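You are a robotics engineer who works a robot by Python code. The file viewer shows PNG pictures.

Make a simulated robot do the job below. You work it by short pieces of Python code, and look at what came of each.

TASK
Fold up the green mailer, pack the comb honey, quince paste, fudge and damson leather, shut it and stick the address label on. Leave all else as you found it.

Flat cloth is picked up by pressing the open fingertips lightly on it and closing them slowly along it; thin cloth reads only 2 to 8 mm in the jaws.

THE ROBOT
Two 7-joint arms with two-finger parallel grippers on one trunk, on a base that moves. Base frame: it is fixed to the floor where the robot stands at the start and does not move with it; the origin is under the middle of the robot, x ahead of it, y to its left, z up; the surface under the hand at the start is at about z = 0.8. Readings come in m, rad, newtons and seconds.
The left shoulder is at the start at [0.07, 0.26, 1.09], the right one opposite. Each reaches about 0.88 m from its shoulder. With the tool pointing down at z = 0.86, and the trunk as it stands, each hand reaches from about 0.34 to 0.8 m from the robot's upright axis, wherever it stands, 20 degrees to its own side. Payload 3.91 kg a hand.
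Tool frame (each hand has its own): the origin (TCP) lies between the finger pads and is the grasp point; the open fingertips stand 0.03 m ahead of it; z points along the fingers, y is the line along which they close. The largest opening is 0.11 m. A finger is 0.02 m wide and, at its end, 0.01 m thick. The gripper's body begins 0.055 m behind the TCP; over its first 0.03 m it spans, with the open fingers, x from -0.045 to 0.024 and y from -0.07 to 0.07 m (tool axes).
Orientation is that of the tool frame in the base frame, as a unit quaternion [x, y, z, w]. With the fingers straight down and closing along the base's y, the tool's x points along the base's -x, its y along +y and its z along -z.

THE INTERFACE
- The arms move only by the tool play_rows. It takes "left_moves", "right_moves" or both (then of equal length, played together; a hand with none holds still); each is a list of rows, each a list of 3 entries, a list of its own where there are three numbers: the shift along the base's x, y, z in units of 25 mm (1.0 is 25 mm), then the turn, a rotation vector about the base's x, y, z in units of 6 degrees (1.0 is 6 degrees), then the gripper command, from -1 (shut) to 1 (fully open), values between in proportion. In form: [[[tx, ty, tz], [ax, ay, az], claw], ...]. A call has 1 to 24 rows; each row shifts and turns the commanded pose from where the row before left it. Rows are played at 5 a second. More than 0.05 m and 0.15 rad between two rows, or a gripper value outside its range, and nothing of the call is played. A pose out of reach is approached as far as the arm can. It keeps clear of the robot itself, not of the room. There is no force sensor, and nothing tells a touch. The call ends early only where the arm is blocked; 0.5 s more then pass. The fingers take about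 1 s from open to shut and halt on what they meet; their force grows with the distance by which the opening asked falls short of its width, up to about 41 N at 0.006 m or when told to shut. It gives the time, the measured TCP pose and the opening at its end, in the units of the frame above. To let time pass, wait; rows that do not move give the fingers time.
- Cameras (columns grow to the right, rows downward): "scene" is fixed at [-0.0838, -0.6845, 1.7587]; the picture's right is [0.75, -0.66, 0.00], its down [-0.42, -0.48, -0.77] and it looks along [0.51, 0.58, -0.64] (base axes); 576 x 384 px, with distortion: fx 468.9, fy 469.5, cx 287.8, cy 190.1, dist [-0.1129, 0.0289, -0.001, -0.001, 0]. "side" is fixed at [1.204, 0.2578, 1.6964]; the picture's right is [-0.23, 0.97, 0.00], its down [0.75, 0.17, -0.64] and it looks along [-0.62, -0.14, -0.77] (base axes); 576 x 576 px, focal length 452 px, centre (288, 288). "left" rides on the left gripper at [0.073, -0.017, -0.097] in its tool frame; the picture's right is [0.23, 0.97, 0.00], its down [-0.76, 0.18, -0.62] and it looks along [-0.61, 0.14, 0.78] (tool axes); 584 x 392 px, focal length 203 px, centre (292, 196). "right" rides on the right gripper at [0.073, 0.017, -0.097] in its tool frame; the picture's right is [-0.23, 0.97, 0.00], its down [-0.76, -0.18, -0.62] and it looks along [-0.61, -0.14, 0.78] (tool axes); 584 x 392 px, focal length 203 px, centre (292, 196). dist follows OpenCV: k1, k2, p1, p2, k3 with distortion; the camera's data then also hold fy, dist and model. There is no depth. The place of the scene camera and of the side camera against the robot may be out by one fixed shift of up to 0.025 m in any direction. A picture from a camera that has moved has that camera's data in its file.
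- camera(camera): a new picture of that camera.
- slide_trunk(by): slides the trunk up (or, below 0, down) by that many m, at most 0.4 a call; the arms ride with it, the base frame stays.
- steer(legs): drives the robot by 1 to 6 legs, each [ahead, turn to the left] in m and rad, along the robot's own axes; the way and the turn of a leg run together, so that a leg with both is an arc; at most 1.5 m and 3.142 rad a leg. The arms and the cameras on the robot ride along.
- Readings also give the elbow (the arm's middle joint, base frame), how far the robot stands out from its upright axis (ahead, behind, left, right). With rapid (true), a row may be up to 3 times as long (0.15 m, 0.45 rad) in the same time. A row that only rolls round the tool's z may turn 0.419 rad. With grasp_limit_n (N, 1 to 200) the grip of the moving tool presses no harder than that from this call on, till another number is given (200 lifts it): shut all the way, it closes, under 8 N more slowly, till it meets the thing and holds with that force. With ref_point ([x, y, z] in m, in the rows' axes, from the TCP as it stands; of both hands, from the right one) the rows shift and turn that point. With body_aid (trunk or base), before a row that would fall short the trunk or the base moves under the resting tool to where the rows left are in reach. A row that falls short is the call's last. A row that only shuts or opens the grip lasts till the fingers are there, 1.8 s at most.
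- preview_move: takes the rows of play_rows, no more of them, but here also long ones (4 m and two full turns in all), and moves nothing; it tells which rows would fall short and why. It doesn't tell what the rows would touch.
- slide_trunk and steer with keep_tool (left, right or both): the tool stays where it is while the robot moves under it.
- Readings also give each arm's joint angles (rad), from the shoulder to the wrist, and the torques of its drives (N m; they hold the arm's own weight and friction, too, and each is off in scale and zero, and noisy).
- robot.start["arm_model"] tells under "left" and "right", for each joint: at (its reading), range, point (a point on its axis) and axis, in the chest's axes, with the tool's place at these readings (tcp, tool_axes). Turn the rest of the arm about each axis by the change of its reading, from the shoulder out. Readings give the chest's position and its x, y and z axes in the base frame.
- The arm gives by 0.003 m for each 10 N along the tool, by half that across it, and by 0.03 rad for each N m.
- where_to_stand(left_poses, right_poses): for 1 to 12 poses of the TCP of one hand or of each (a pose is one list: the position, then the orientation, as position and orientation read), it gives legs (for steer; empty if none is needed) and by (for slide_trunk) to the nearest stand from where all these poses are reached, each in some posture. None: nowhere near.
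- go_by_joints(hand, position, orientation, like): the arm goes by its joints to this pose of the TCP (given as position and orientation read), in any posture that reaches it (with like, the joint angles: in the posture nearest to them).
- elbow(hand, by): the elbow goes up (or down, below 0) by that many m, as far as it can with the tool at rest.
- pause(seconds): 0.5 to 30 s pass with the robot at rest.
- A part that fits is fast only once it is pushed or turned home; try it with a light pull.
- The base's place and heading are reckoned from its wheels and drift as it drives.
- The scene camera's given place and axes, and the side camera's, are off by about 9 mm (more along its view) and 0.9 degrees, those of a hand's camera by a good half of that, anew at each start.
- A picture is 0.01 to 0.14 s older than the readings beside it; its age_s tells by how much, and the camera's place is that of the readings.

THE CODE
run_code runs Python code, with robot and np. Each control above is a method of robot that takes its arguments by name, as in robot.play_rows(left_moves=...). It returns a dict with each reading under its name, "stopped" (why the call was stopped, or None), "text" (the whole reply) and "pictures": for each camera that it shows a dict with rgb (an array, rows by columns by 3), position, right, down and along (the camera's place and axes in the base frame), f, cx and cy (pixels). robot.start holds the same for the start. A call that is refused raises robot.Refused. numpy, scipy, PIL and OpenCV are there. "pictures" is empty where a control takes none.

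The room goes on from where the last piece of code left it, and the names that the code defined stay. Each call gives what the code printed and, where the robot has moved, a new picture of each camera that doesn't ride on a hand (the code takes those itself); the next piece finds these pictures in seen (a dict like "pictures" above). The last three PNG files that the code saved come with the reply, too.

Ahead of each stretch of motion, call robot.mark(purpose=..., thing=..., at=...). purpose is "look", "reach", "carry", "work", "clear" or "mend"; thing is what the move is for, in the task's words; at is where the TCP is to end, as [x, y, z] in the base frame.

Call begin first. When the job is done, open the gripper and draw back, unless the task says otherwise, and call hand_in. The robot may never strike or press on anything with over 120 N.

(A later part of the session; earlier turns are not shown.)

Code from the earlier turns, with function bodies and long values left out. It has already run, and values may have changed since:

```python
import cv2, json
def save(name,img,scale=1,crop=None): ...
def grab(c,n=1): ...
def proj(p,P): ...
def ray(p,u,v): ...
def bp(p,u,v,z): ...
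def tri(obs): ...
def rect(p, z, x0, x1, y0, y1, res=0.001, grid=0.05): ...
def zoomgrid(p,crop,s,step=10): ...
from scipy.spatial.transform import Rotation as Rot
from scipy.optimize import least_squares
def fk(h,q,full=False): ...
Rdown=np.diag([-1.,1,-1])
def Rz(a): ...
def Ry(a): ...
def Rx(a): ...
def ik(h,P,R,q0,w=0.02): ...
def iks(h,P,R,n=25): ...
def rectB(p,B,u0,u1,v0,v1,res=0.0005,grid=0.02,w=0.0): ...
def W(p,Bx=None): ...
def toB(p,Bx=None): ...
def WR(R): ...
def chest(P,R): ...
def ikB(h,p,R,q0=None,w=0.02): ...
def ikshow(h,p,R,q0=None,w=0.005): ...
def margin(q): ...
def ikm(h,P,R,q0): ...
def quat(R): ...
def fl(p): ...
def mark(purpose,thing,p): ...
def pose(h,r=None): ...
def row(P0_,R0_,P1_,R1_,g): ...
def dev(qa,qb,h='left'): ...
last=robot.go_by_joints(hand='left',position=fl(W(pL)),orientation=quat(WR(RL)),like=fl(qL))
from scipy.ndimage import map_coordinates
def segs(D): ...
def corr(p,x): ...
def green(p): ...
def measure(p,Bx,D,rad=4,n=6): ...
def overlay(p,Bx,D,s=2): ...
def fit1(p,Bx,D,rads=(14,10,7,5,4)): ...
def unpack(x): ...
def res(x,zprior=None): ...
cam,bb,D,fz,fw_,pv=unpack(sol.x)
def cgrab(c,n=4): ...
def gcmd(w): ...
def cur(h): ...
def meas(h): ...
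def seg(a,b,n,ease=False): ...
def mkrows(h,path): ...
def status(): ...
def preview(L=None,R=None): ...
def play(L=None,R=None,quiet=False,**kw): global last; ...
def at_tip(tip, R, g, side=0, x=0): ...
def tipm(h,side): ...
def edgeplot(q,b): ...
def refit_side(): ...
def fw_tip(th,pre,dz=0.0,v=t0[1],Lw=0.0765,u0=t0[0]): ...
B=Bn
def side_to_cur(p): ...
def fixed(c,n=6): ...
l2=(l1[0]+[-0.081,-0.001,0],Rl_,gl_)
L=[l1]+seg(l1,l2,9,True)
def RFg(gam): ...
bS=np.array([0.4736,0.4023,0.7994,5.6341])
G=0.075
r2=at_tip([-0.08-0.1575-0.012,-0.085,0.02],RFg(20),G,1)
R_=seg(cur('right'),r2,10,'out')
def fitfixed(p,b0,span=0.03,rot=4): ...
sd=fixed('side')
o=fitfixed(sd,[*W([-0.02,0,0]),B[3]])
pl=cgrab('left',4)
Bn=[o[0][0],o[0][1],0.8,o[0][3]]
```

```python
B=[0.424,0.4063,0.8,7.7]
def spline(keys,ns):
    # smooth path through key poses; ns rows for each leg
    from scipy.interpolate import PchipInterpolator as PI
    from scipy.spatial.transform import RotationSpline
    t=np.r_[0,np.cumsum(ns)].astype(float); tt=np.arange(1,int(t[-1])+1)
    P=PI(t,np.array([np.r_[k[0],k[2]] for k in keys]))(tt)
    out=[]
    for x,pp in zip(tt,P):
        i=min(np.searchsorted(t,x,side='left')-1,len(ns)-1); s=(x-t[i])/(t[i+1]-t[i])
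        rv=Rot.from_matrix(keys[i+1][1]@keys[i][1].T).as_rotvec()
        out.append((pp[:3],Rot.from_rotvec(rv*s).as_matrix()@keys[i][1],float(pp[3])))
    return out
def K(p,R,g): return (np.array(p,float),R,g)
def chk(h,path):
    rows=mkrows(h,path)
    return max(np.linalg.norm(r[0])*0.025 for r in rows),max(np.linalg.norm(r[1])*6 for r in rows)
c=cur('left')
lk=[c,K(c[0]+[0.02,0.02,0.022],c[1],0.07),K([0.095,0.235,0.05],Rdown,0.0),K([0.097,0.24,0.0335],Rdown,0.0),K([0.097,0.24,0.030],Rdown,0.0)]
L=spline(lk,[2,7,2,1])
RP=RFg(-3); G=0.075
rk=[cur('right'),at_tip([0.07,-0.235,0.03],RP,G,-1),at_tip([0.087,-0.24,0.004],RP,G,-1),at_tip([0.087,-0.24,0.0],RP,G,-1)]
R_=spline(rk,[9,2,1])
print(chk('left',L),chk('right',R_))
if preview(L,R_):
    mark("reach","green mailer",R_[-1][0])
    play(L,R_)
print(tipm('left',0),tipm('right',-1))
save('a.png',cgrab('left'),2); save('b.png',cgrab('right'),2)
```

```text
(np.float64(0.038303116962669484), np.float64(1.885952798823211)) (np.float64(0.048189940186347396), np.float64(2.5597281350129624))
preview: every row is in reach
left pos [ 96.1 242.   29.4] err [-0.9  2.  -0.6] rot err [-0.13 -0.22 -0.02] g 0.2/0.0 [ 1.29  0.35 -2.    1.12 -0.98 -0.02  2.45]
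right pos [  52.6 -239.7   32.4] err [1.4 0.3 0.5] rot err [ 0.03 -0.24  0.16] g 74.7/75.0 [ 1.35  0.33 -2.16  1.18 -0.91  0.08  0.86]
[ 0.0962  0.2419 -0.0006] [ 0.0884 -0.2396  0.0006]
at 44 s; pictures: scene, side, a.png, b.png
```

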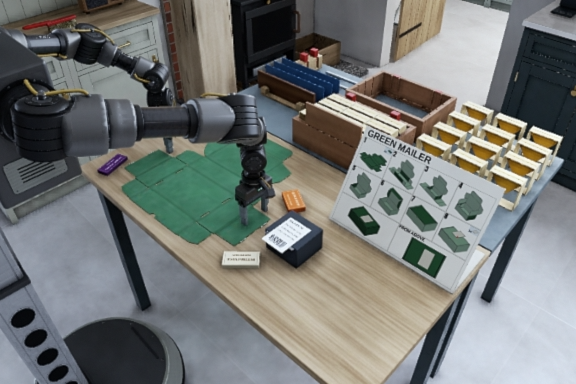

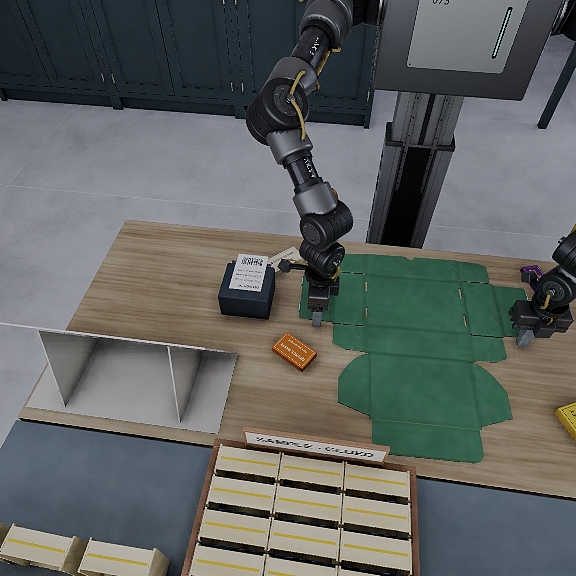

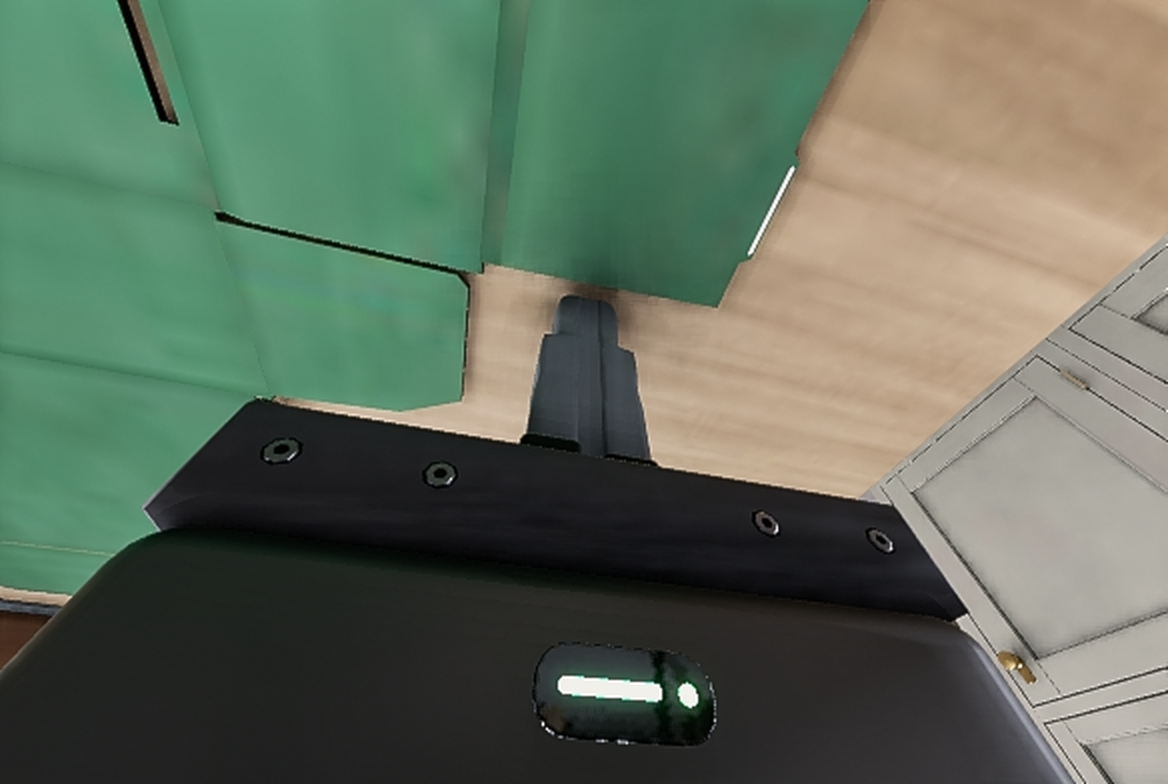

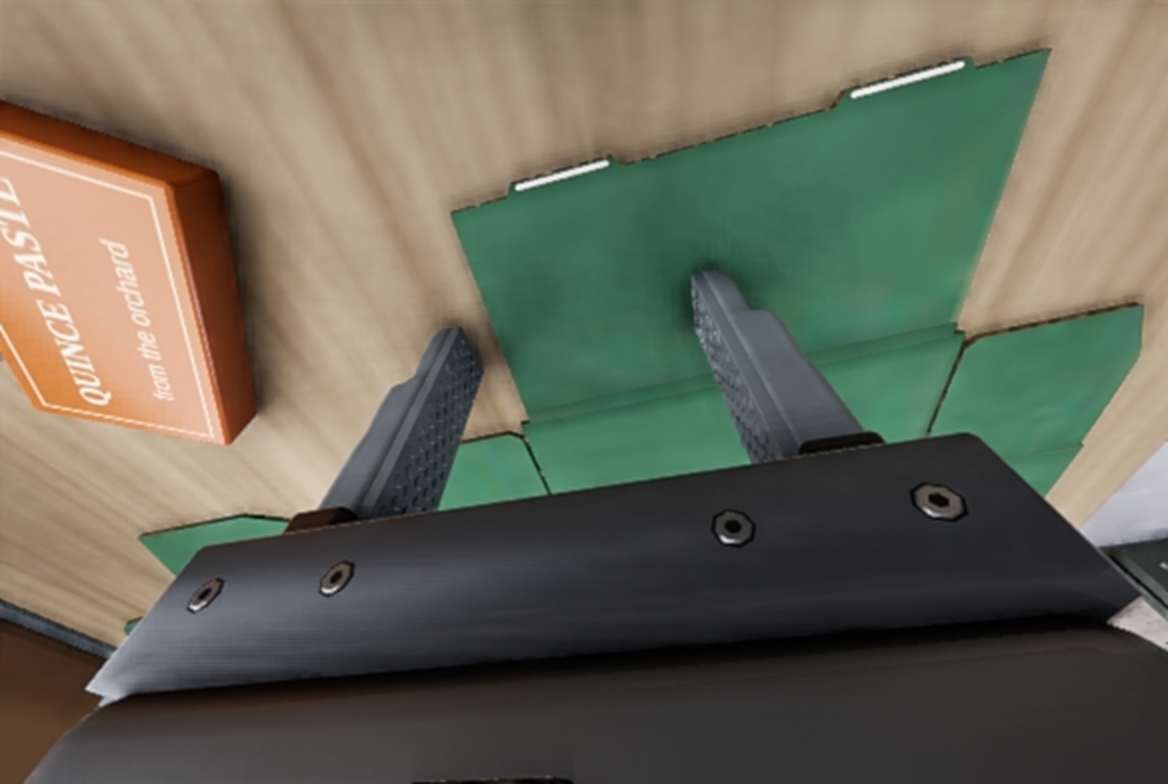

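```python
RP=RFg(-6)
print(last['left_joint torques'],last['right_joint torques'])
L=seg(cur('left'),K([0.095,0.24,0.027],Rdown,0.0),2)
R_=seg(cur('right'),at_tip([0.085,-0.24,-0.003],RP,G,-1),2)
play(L,R_)
print(last['left_joint torques'],last['right_joint torques'])
print(tipm('left',0),tipm('right',-1),tipm('right',1))
pl=cgrab('left');p=cgrab('right')
save('a.png',zoomgrid(pl,(220,100,380,220),7)); save('b.png',zoomgrid(p,(180,70,420,240),5))
```

```text
[32.24, 0.7, 5.97, -0.37, 0.0, -0.04, -0.07] [16.38, 0.64, 3.59, 0.07, -0.02, -0.09, -0.22]
left pos [ 95.9 241.9  29.5] err [0.9 1.9 2.5] rot err [-0.05 -0.69  0.1 ] g 0.2/0.0 [ 1.29  0.35 -2.    1.12 -0.98 -0.03  2.45]
right pos [  53.2 -240.9   32.5] err [ 2.4 -0.9  1.7] rot err [ 0.35 -0.98  0.16] g 74.7/75.0 [ 1.35  0.3  -2.17  1.12 -0.94  0.15  0.83]
[24.08, 0.85, 4.51, 0.97, -0.81, 0.49, -0.04] [13.43, -0.51, 2.48, 0.62, -0.07, 0.56, -0.18]
[ 0.0962  0.2419 -0.0005] [ 0.0878 -0.2406 -0.0006] [ 0.0134 -0.2409  0.0059]
at 45 s; pictures: scene, side, a.png, b.png
```

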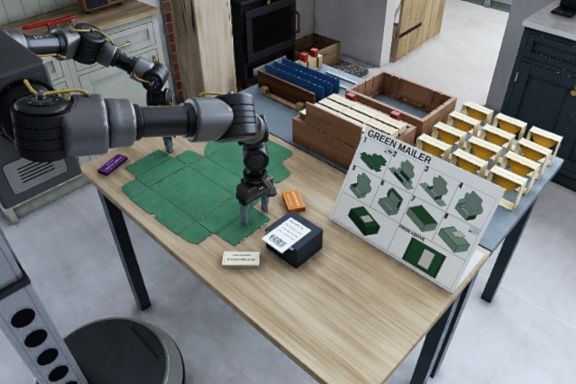

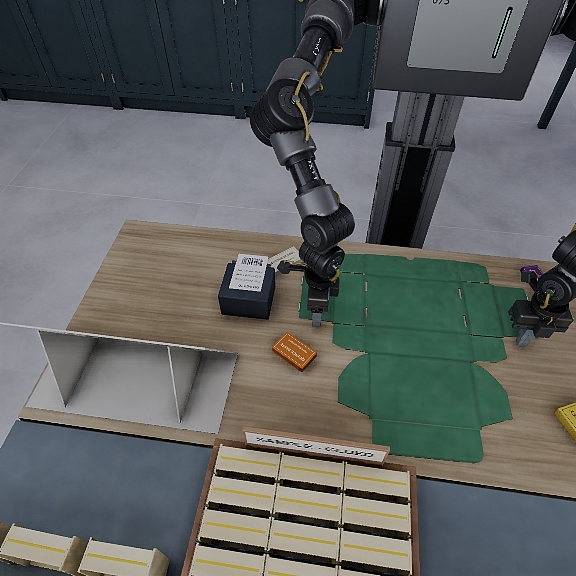

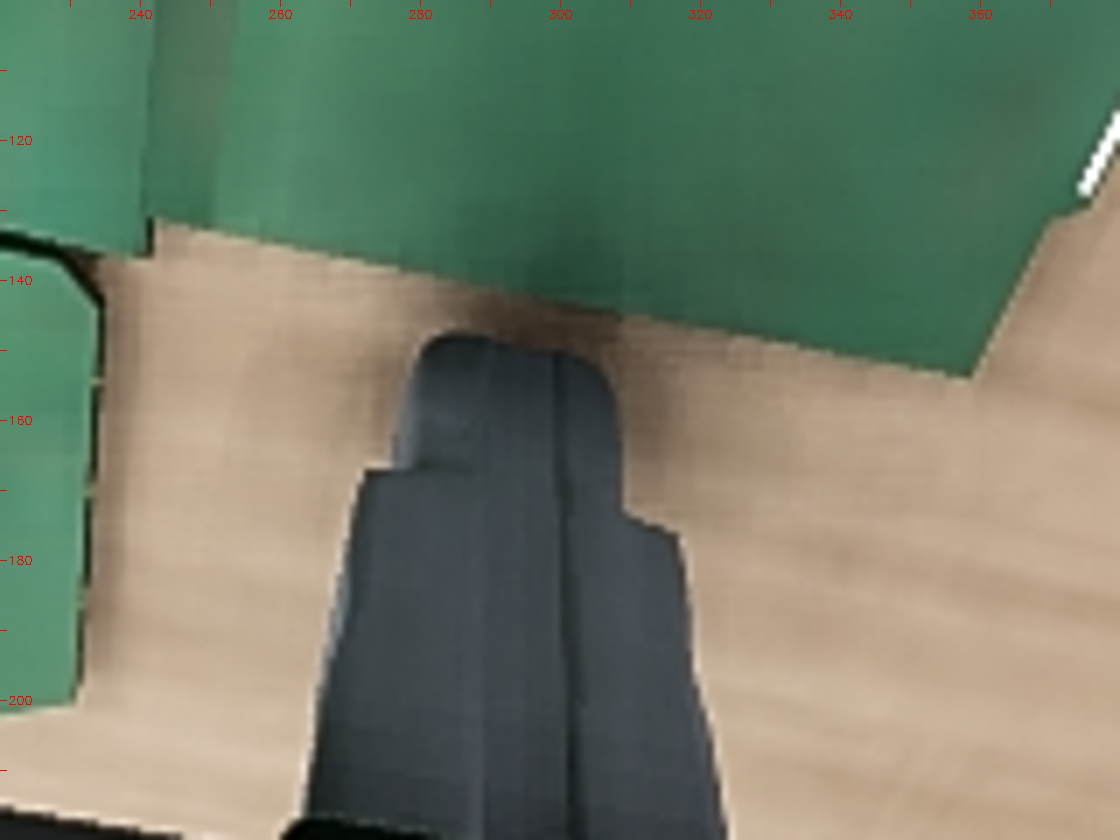

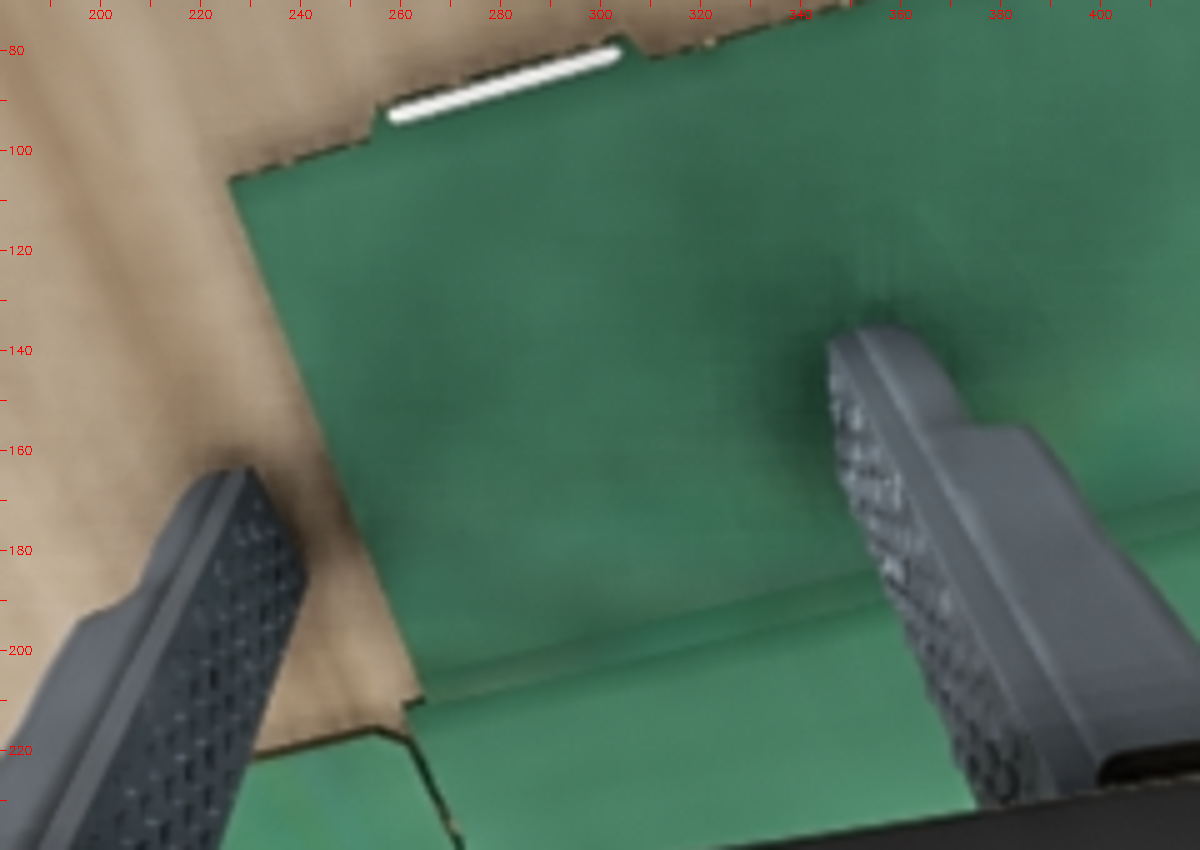

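```python
L=seg(cur('left'),K([0.0365,0.24,0.0283],Rdown,0.0),8,True)
R_=seg(cur('right'),at_tip([0.0075,-0.24,-0.002],RP,G,-1),8,True)
mark("work","green mailer",R_[-1][0])
play(L,R_)
sd=fixed('side'); o=fitfixed(sd,[*W([-0.059,0,0]),5.6],0.024); print(o)
Bn=[o[0][0],o[0][1],0.8,o[0][3]]
print(fit1(cgrab('left'),Bn,D,rads=(8,5)),fit1(cgrab('right'),Bn,D,rads=(8,5)))
save('a.png',overlay(sd,Bn,D,3)[650:1450,800:1728])
```

```text
left pos [ 37.9 241.1  29.6] err [1.4 1.1 1.3] rot err [-0.04 -0.57  0.1 ] g 0.2/0.0 [ 1.28  0.46 -1.99  1.42 -0.98 -0.19  2.6 ]
right pos [ -20.2 -239.6   33.8] err [6.5 0.4 2. ] rot err [ 0.3  -1.63  0.16] g 75.6/75.0 [ 1.36  0.45 -2.15  1.49 -0.92 -0.08  1.  ]
(array([0.3669, 0.4002, 0.7999, 6.357 ]), 129, np.float64(0.2998857513847366))
(array([0.3681, 0.4018, 0.801 , 6.2357]), 23, np.float64(0.4832208222394981)) (array([0.3673, 0.3996, 0.8021, 6.0144]), 35, np.float64(0.7036745003285638))
at 47 s; pictures: scene, side, a.png
```

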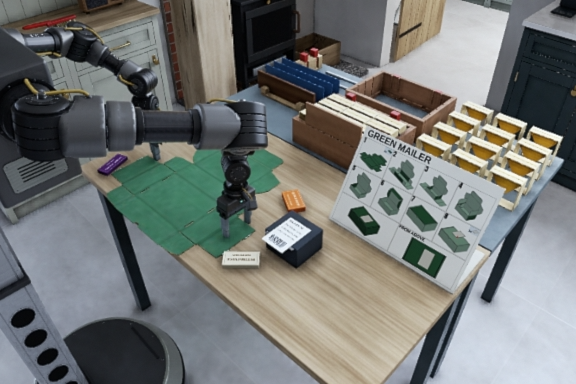

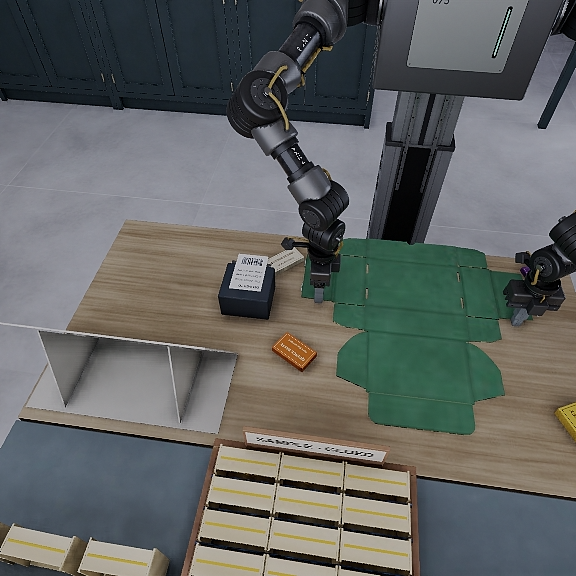

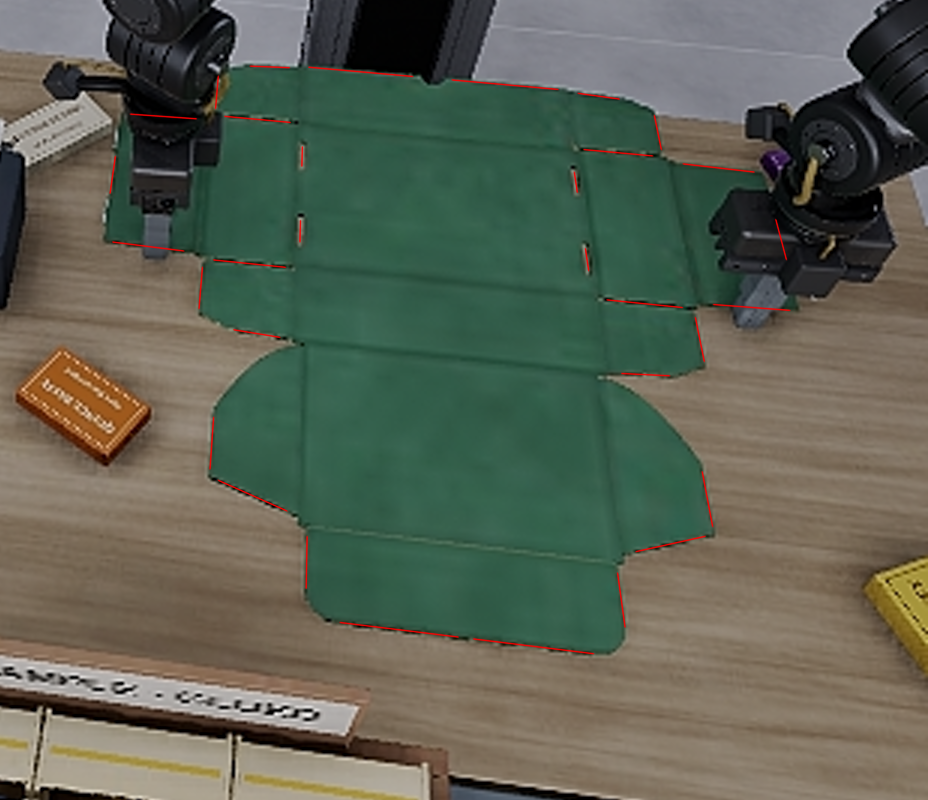

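```python
B=[0.3675,0.4003,0.8,6.25]
RL=Rz(-15)@Rdown
c=cur('left')
lk=[c,K(c[0]+[0.004,-0.01,0.02],c[1],0.01),K([0.012,0.07,0.048],RL,0.085),K([0.01,0.06,0.034],RL,0.085),K([0.01,0.06,0.0275],RL,0.085)]
L=spline(lk,[2,6,2,2])
G=0.075
c=cur('right')
rk=[c,K(c[0]+[0.0,0.005,0.025],c[1],G),at_tip([-0.165,-0.09,0.028],RFg(20),G,1),at_tip([-0.167,-0.08,0.008],RFg(20),G,1),at_tip([-0.161,-0.08,-0.012],RFg(20),G,1)]
R_=spline(rk,[2,8,2,2])
print(chk('left',L),chk('right',R_))
if preview(L,R_):
    mark("reach","green mailer front wall",R_[-1][0])
    play(L,R_)
print(tipm('right',1),tipm('right',-1),last['right_joint torques'])
p=cgrab('right'); save('b.png',overlay(p,B,D))
```

```text
(np.float64(0.04003136364957461), np.float64(2.741666666666669)) (np.float64(0.04034034825704382), np.float64(3.2549632679450538))
preview: every row is in reach
left pos [ 8.1 61.1 32.3] err [-1.9  1.1  4.8] rot err [-0.04 -0.23  0.15] g 84.9/85.0 [ 1.24  0.08 -1.99  1.48 -1.1  -0.29  2.74]
right pos [-137.1  -79.2   27.9] err [-1.1  0.8 -1.1] rot err [ 0.   -0.06  0.25] g 74.9/75.0 [ 1.2  -0.14 -2.42  2.03 -1.26 -0.95  2.3 ]
[-0.162  -0.0793 -0.0131] [-0.0917 -0.079   0.0126] [12.19, -1.49, 3.59, 3.47, -0.35, -0.29, -0.26]
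at 50 s; pictures: scene, side, b.png
```

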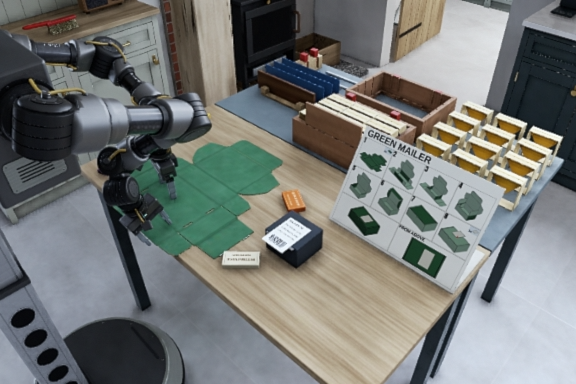

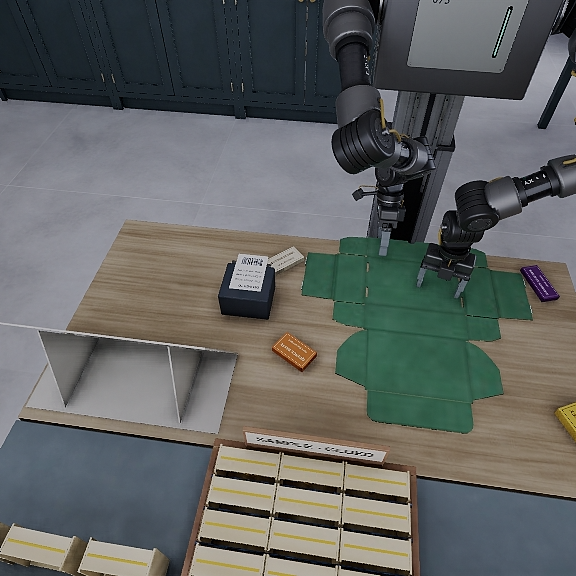

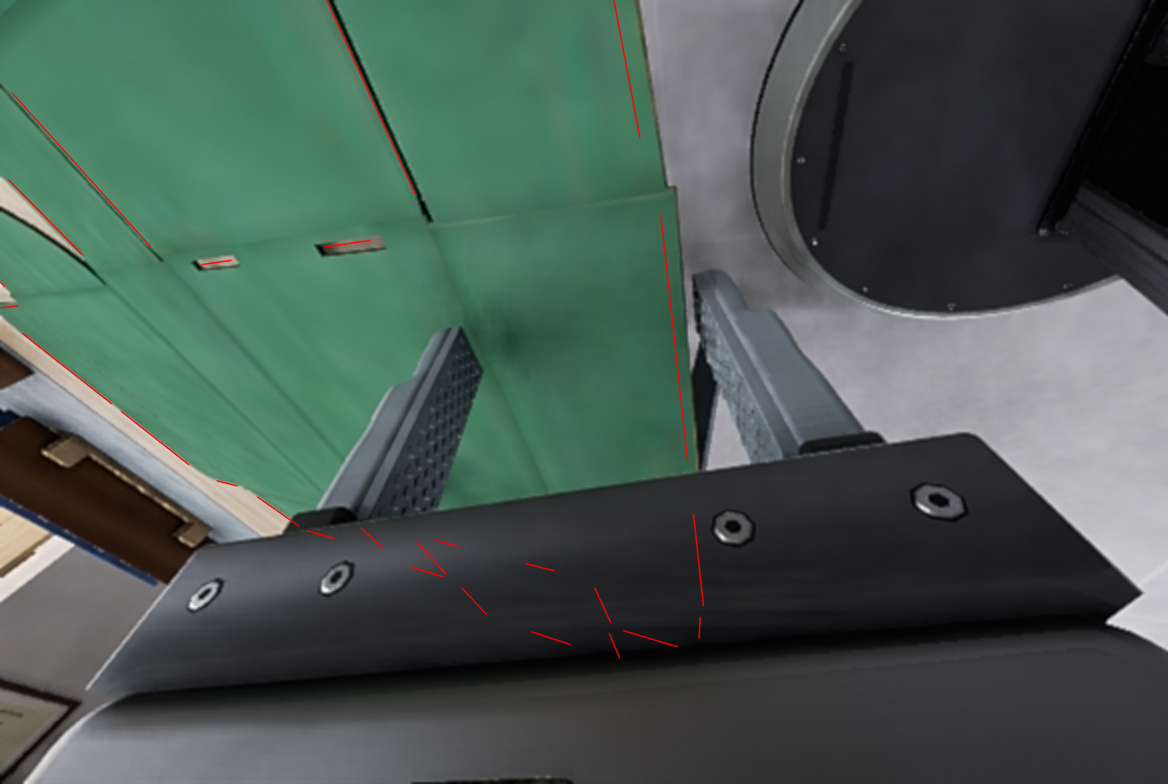

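```python
def fw_pose(th,gam,s,feed,g,v=-0.08,Lw=0.0775):
    t=np.radians(th); gm=np.radians(gam)
    E=np.array([-0.0815-Lw*np.cos(t),v,0.0015+Lw*np.sin(t)])
    return at_tip(E+s*np.array([np.sin(gm),0,-np.cos(gm)])+[feed,0,0],RFg(gam),g,1)
R_=[fw_pose(0,20,0.015,0.002,G)]+[fw_pose(th,20-10*th/45,0.015,0.004,G) for th in [3,9,16,23,30,37,45]]
mark("work","green mailer front wall",R_[-1][0])
if preview(R=R_): play(R=R_)
print(tipm('right',1),last['right_joint torques'])
p=cgrab('right'); save('b.png',p,2)
```

```text
preview: every row is in reach
left pos [11.2 60.3 33.2] err [1.2 0.3 5.7] rot err [-0.08 -0.45  0.37] g 85.0/85.0 [ 1.24  0.08 -1.99  1.48 -1.1  -0.29  2.75]
right pos [-102.2  -82.7   76.1] err [-4.2 -2.7 -1.5] rot err [0.1  0.57 0.35] g 75.7/75.0 [ 1.36  0.04 -2.22  2.07 -1.15 -0.64  1.97]
[-0.1346 -0.0828  0.0403] [15.9, -0.52, 5.89, 0.9, -0.15, -1.59, -0.11]
at 52 s; pictures: scene, side, b.png
```

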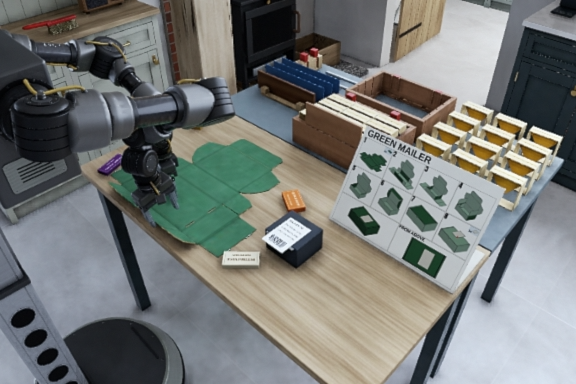

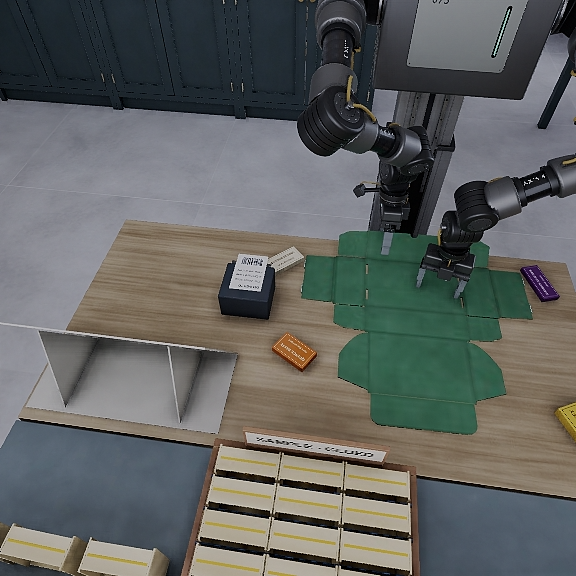

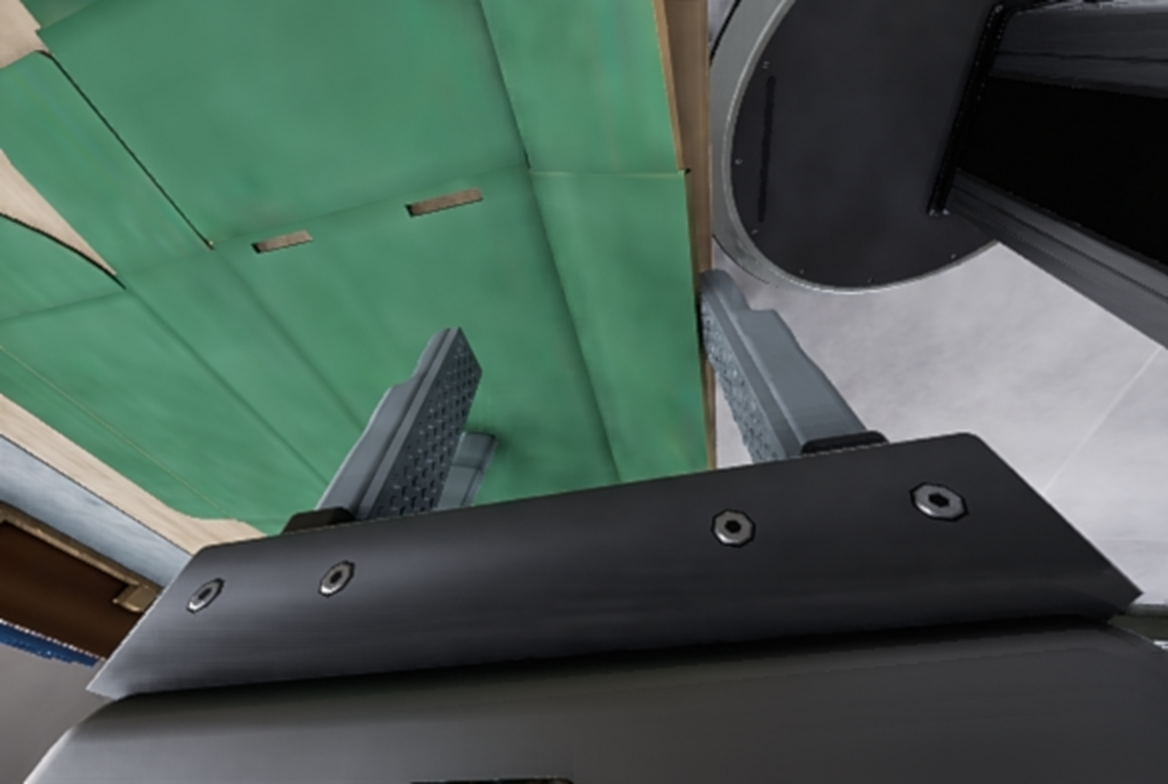

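```python
def T_(R=np.eye(3),t=(0,0,0)):
    M=np.eye(4); M[:3,:3]=R; M[:3,3]=t; return M
def hinge(p,ax,ang):
    R=Rot.from_rotvec(np.array(ax,float)*np.radians(ang)).as_matrix(); p=np.array(p,float)
    return T_(R,p-R@p)
A0=dict(f=0,b=0,lid=0,flap=0,**{k+s:0 for k in ['ef','eb','o','s','i','w'] for s in 'LR'})
HZ=0.0015; TOP=0.0025
def frames(A):
    F={'base':np.eye(4)}
    F['f']=hinge((-0.081,0,HZ),(0,1,0),A['f']); F['b']=hinge((0.081,0,HZ),(0,-1,0),A['b'])
    F['lid']=F['b']@hinge((0.1575,0,HZ),(0,-1,0),A['lid']); F['flap']=F['lid']@hinge((0.316,0,HZ),(0,-1,0),A['flap'])
    for s,n in ((1,'L'),(-1,'R')):
        ax=(s,0,0)
        F['ef'+n]=F['f']@hinge((0,s*0.122,HZ),ax,A['ef'+n]); F['eb'+n]=F['b']@hinge((0,s*0.122,HZ),ax,A['eb'+n])
        F['o'+n]=hinge((0,s*0.125,HZ),ax,A['o'+n]); F['s'+n]=F['o'+n]@hinge((0,s*0.2015,HZ),ax,A['s'+n]); F['i'+n]=F['s'+n]@hinge((0,s*0.2075,HZ),ax,A['i'+n])
        F['w'+n]=F['lid']@hinge((0,s*0.113,HZ),ax,A['w'+n])
    return F
POLY={'base':[(-81,-125),(81,-125),(81,125),(-81,125)],'f':[(-81,-122),(-157.6,-122),(-157.6,-10),(-147.6,0),(-157.6,10),(-157.6,122),(-81,122)],'b':[(81,-122),(157.5,-122),(157.5,122),(81,122)],
 'lid':[(157.5,-113),(316,-113),(316,113),(157.5,113)],'flap':[(316,-108.4),(372,-108.4),(386.8,-94),(386.8,94),(372,108.4),(316,108.4)]}
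for s,n in ((1,'L'),(-1,'R')):
    for t,k in ((-1,'ef'),(1,'eb')): POLY[k+n]=[(t*85,s*122),(t*85,s*196),(t*88,s*198.6),(t*140,s*198.6),(t*151.6,s*175),(t*155.4,s*122)]
    POLY['o'+n]=[(-81.5,s*125),(81.5,s*125),(81.5,s*201.5),(-81.5,s*201.5)]; POLY['s'+n]=[(-77.3,s*201.5),(77.3,s*201.5),(77.3,s*207.5),(-77.3,s*207.5)]
    POLY['i'+n]=[(-77.3,s*207.5),(77.3,s*207.5),(75,s*283.4),(-75,s*283.4)]
    POLY['w'+n]=[(161,s*113),(166,s*135),(185,s*153),(228,s*180.7),(286,s*180.7),(310.7,s*113)]
def pt(A,k,u,v,w=TOP,F=None):
    F=frames(A) if F is None else F
    return (F[k]@np.array([u/1e3,v/1e3,w,1]))[:3]
def wire(p,Bx,A,s=2,crop=None,only=None):
    im=cv2.resize(np.asarray(p['rgb']).clip(0,255).astype(np.uint8),None,fx=s,fy=s,interpolation=cv2.INTER_CUBIC)
    F=frames(A); polys=list(POLY.items())+[('base',[(t*26,sg*116),(t*60,sg*116),(t*60,sg*122),(t*26,sg*122)]) for t in (1,-1) for sg in (1,-1)]
    for k,pl in polys:
        if only and k not in only: continue
        X=W(np.array([pt(A,k,*q,F=F) for q in pl]),Bx)
        for a,b in zip(X,np.roll(X,-1,0)):
            Y=a+(b-a)*np.linspace(0,1,9)[:,None]; ok=((Y-p['position'])@p['along'])>0.02
            uv=proj(p,Y[ok])*s-0.5
            if len(uv)>1: cv2.polylines(im,[(uv.clip(-5000,5000)*16).astype(np.int32)],False,(255,40,40),1,cv2.LINE_AA,4)
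    if crop: im=im[crop[1]*s:crop[3]*s,crop[0]*s:crop[2]*s]
    return im
def fitA(obs,Bx,A,free,fb=True):
    # obs: (picture, panel, u, v, px, py)
    def un(x):
        b=[Bx[0]+x[0],Bx[1]+x[1],0.8,Bx[3]+x[2]] if fb else Bx; a=dict(A); a.update(zip(free,x[3:])); return b,a
    def f(x):
        b,a=un(x); F=frames(a)
        return np.r_[np.concatenate([proj(p,W(pt(a,k,u,v,F=F),b))-[px,py] for p,k,u,v,px,py in obs]),x[:3]/[0.02,0.02,5]]
    s=least_squares(f,np.r_[0,0,0,[A[k] for k in free]].astype(float),x_scale=np.r_[.01,.01,1,np.ones(len(free))*5])
    b,a=un(s.x); print(np.round(b,4),{k:round(a[k],1) for k in free},np.round(s.fun[:-3],1)); return [float(x) for x in b],a
A=dict(A0,f=38)
Bn,A=fitA([(p,'base',-26,-122,203.5,102),(p,'base',-60,-122,239.5,94.5),(p,'base',60,-122,126,122.5),(p,'base',26,-122,153.5,115.5),(p,'base',81,-123,106,123),(p,'f',-157.6,-122,343,86.5),(p,'f',-81,-122,264,86)],B,A,['f'])
E=toB(W(pt(A,'f',-157.6,-80,0.0),Bn)); print(E,tipm('right',1))
save('a.png',wire(p,Bn,A,4,(120,20,440,260)))
```

```text
[0.3671 0.3985 0.8    7.3161] {'f': np.float64(44.9)} [-1.2  0.2  0.4 -1.9 -1.6 -0.4 -0.8 -0.6  1.5  2.1  0.4  0.8  0.7  0.2]
[-0.1355 -0.0843  0.0545] [-0.1346 -0.0828  0.0403]
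at 52 s; pictures: a.png
```

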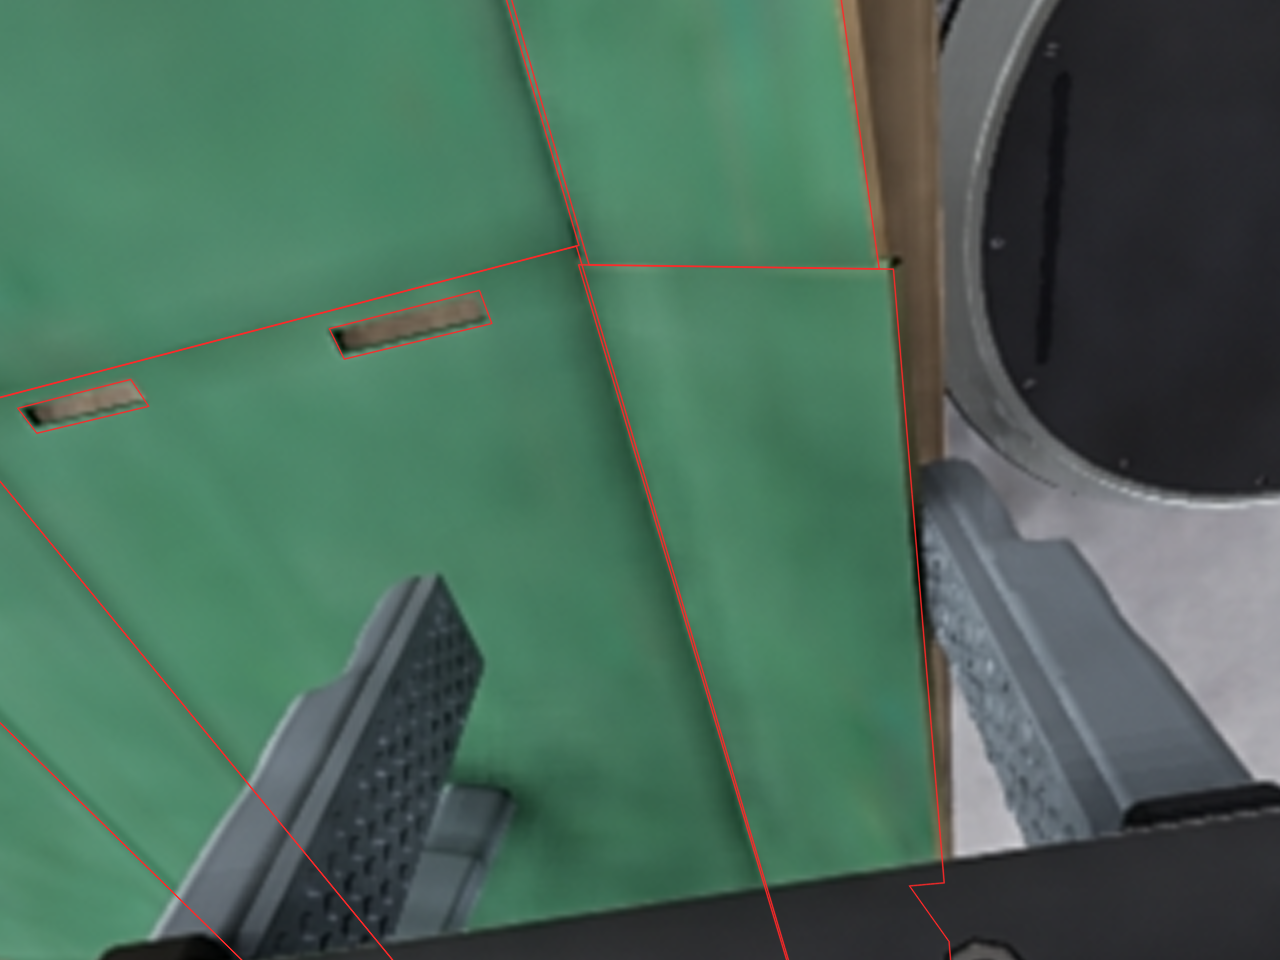

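```python
B=Bn
def fw_face(th,r,g,v=-0.085,gam=0,feed=0.001):
    t=np.radians(th)
    tip=np.array([-0.081-r*np.cos(t)-0.0015*np.sin(t)+feed,v,0.0015+r*np.sin(t)-0.0015*np.cos(t)])
    return at_tip(tip,RFg(gam),g,1)
R_=[fw_pose(th,gam,0.015,0.002,g,v=-0.085,Lw=0.077) for th,gam,g in [(53,8,0.075),(62,6,0.07),(71,4,0.065),(80,2,0.06)]]+[fw_face(th,0.062,g) for th,g in [(89,0.055),(98,0.05),(106,0.05),(112,0.05)]]
mark("work","green mailer front wall",R_[-1][0])
if preview(R=R_): play(R=R_)
print(tipm('right',1),last['right_joint torques'])
p=cgrab('right'); save('b.png',wire(p,B,dict(A,f=112)))
```

```text
preview: every row is in reach
left pos [13.4 60.9 33. ] err [ 1.6 -0.6  5.5] rot err [-0.12 -0.56  0.37] g 84.9/85.0 [ 1.24  0.08 -1.99  1.48 -1.1  -0.3   2.75]
right pos [-35.  -84.3  88.4] err [-1.8  0.7 -1.1] rot err [0.26 0.23 0.06] g 50.4/50.0 [ 1.43  0.17 -2.12  1.85 -1.05 -0.28  1.59]
[-0.0603 -0.0842  0.0585] [17.03, -0.13, 5.72, 0.47, 0.01, -0.74, -0.11]
at 54 s; pictures: scene, side, b.png
```

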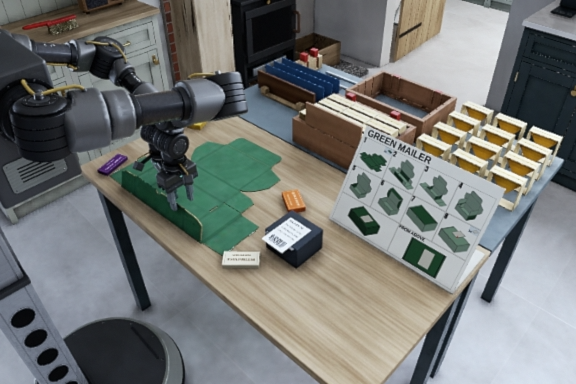

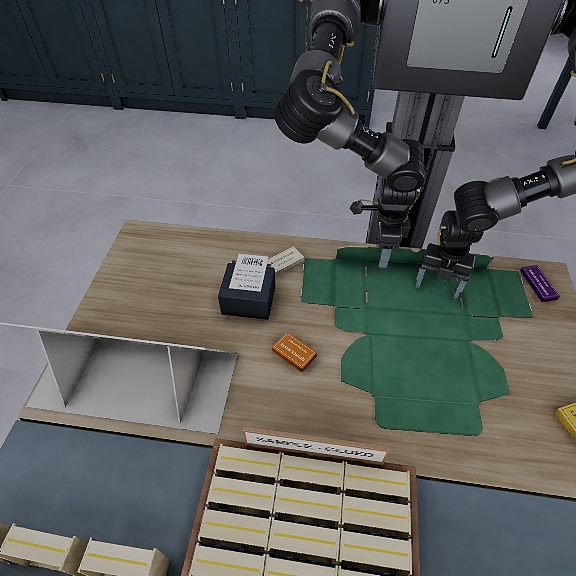

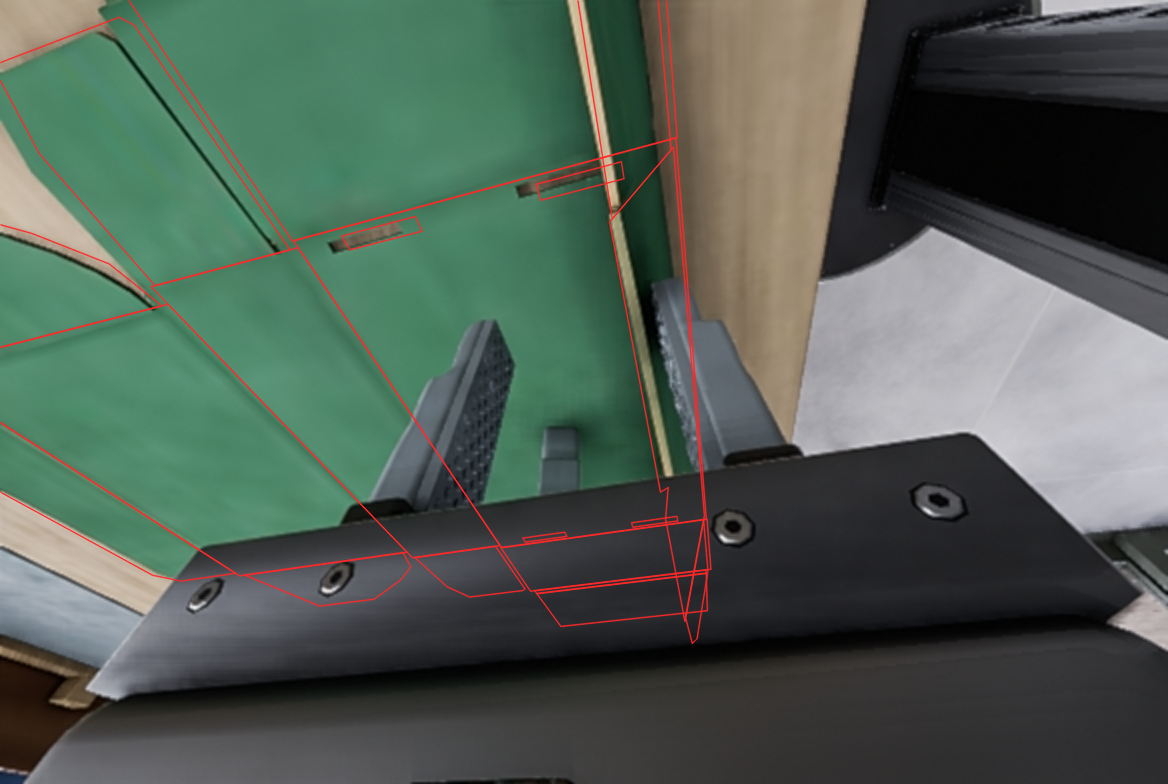

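```python
def fitside(b0,skip=(),span=0.016):
    global segs
    sd=fixed('side'); s_all=segs
    segs=lambda D_:[s for s in s_all(D_) if not any(f(s) for f in skip)]
    try: o=fitfixed(sd,b0,span,3)
    finally: segs=s_all
    print(o); return [float(o[0][0]),float(o[0][1]),0.8,float(o[0][3])]
isfront=lambda s: max(s[0][0],s[1][0])<-0.0825
Bs_=fitside(B,[isfront])
save('a.png',zoomgrid(p,(120,0,380,250),5))
save('b.png',cgrab('left'),2)
```

```text
(array([0.3711, 0.3989, 0.8   , 8.9213]), 126, np.float64(0.26878214015550456))
at 54 s; pictures: a.png, b.png
```

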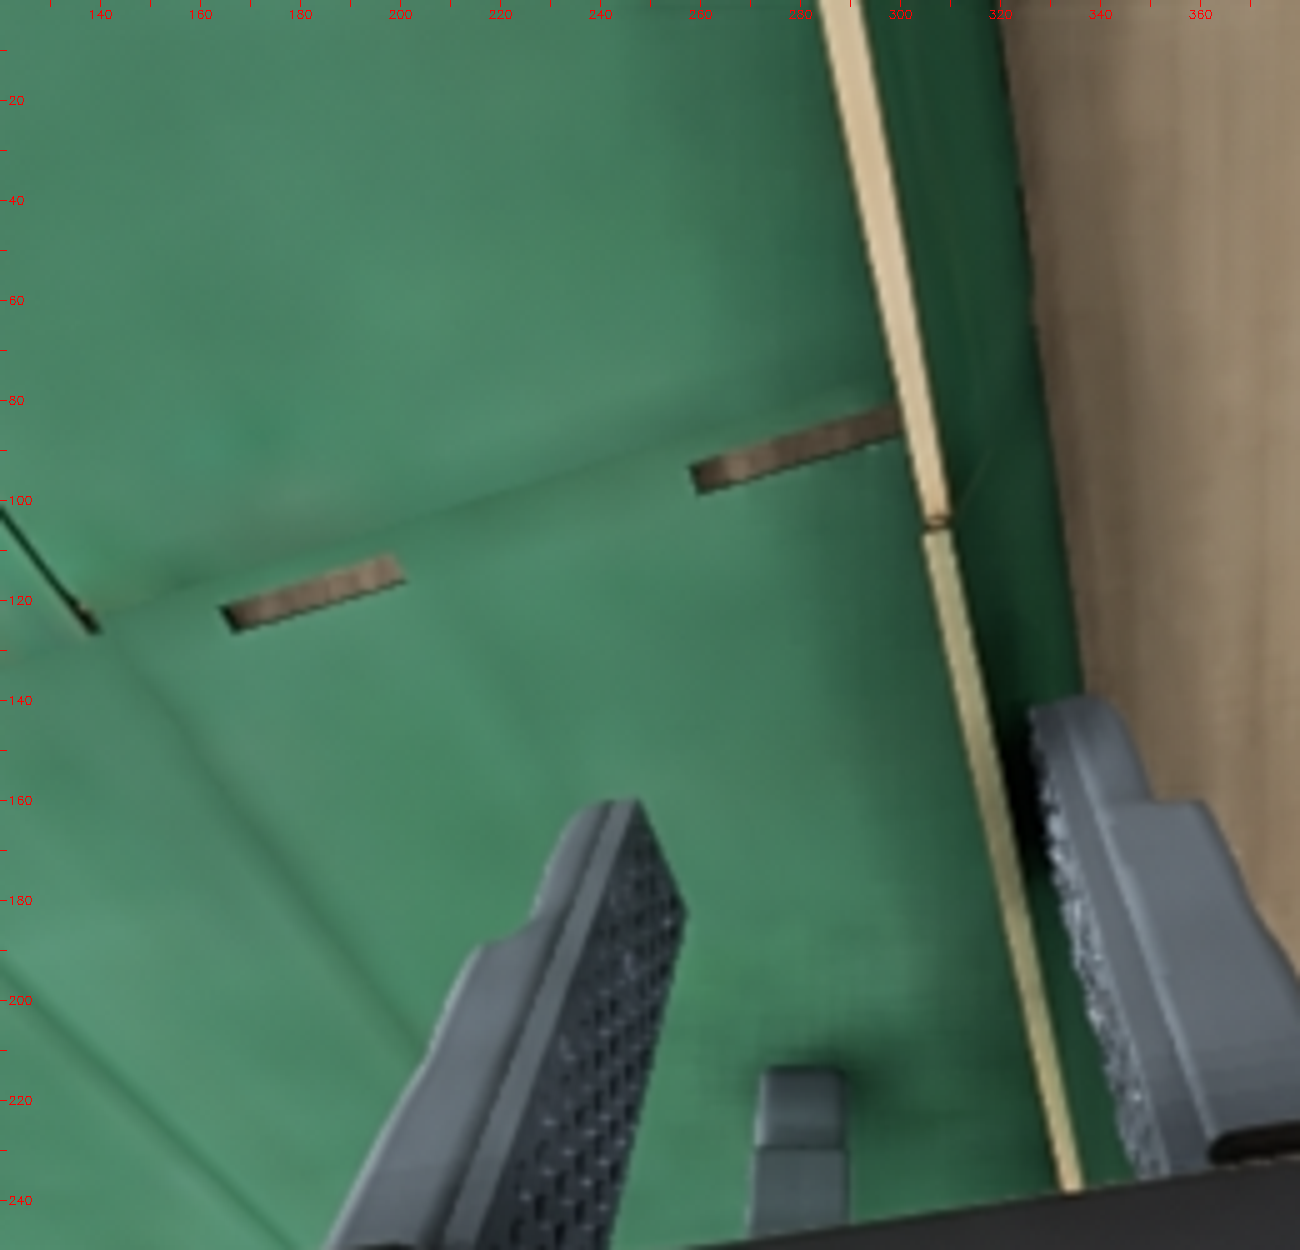

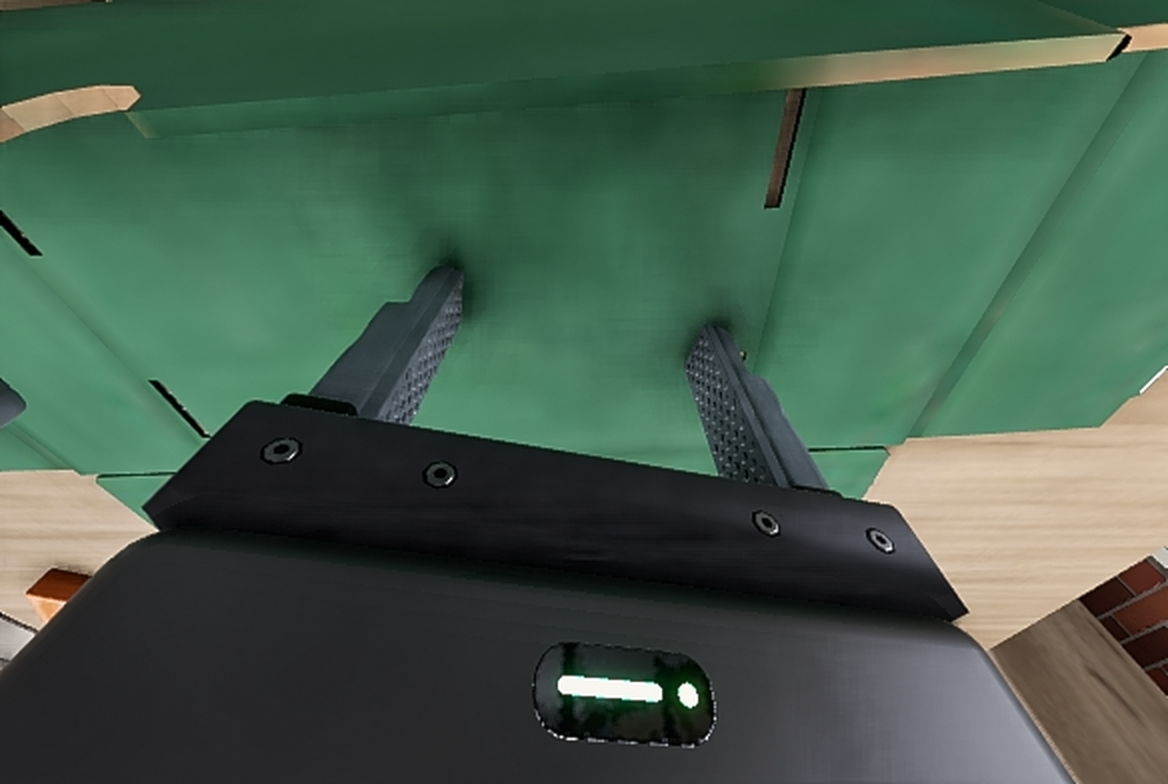

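```python
TOP=0.0025; HZ=0.001
Bn,A=fitA([(p,'base',-26,-122,257.7,93.5),(p,'base',-26,-116,259.5,99),(p,'base',60,-122,163.5,121),(p,'base',60,-116,166.5,126.8),(p,'base',26,-122,198,110.5),(p,'base',26,-116,201.3,116),(p,'f',-157.6,-122,304.5,106),(p,'f',-157.6,-122,304.5,106)],Bs_,dict(A,f=103),['f'])
B=[(Bn[0]+Bs_[0])/2,(Bn[1]+Bs_[1])/2,0.8,Bs_[3]]
print(tipm('right',1))
R_=seg(cur('right'),fw_face(84,0.06,0.05,v=-0.087,feed=0),3)
mark("clear","green mailer front wall",R_[-1][0])
play(R=R_)
print(tipm('right',1),last['right_joint torques'])
p=cgrab('right'); save('a.png',zoomgrid(p,(120,0,380,250),5))
```

```text
[0.3722 0.3977 0.8    8.8751] {'f': np.float64(104.8)} [-0.4 -1.5  0.5  0.9 -1.1 -0.4  0.3  0.6  0.1 -0.6  0.6  1.   0.   0.1  0.   0.1]
[-0.0671 -0.0816  0.0585]
left pos [10.6 61.4 33. ] err [ 1.6 -0.7  5.5] rot err [-0.13 -0.56  0.37] g 84.9/85.0 [ 1.24  0.08 -1.99  1.48 -1.1  -0.3   2.75]
right pos [-65.  -88.1  89.4] err [-1.2 -1.1 -1.6] rot err [0.26 0.22 0.  ] g 50.5/50.0 [ 1.42  0.18 -2.12  1.93 -1.06 -0.33  1.62]
[-0.0903 -0.088   0.0595] [16.12, -0.8, 5.96, 1.32, 0.14, -0.23, -0.11]
at 55 s; pictures: scene, side, a.png
```

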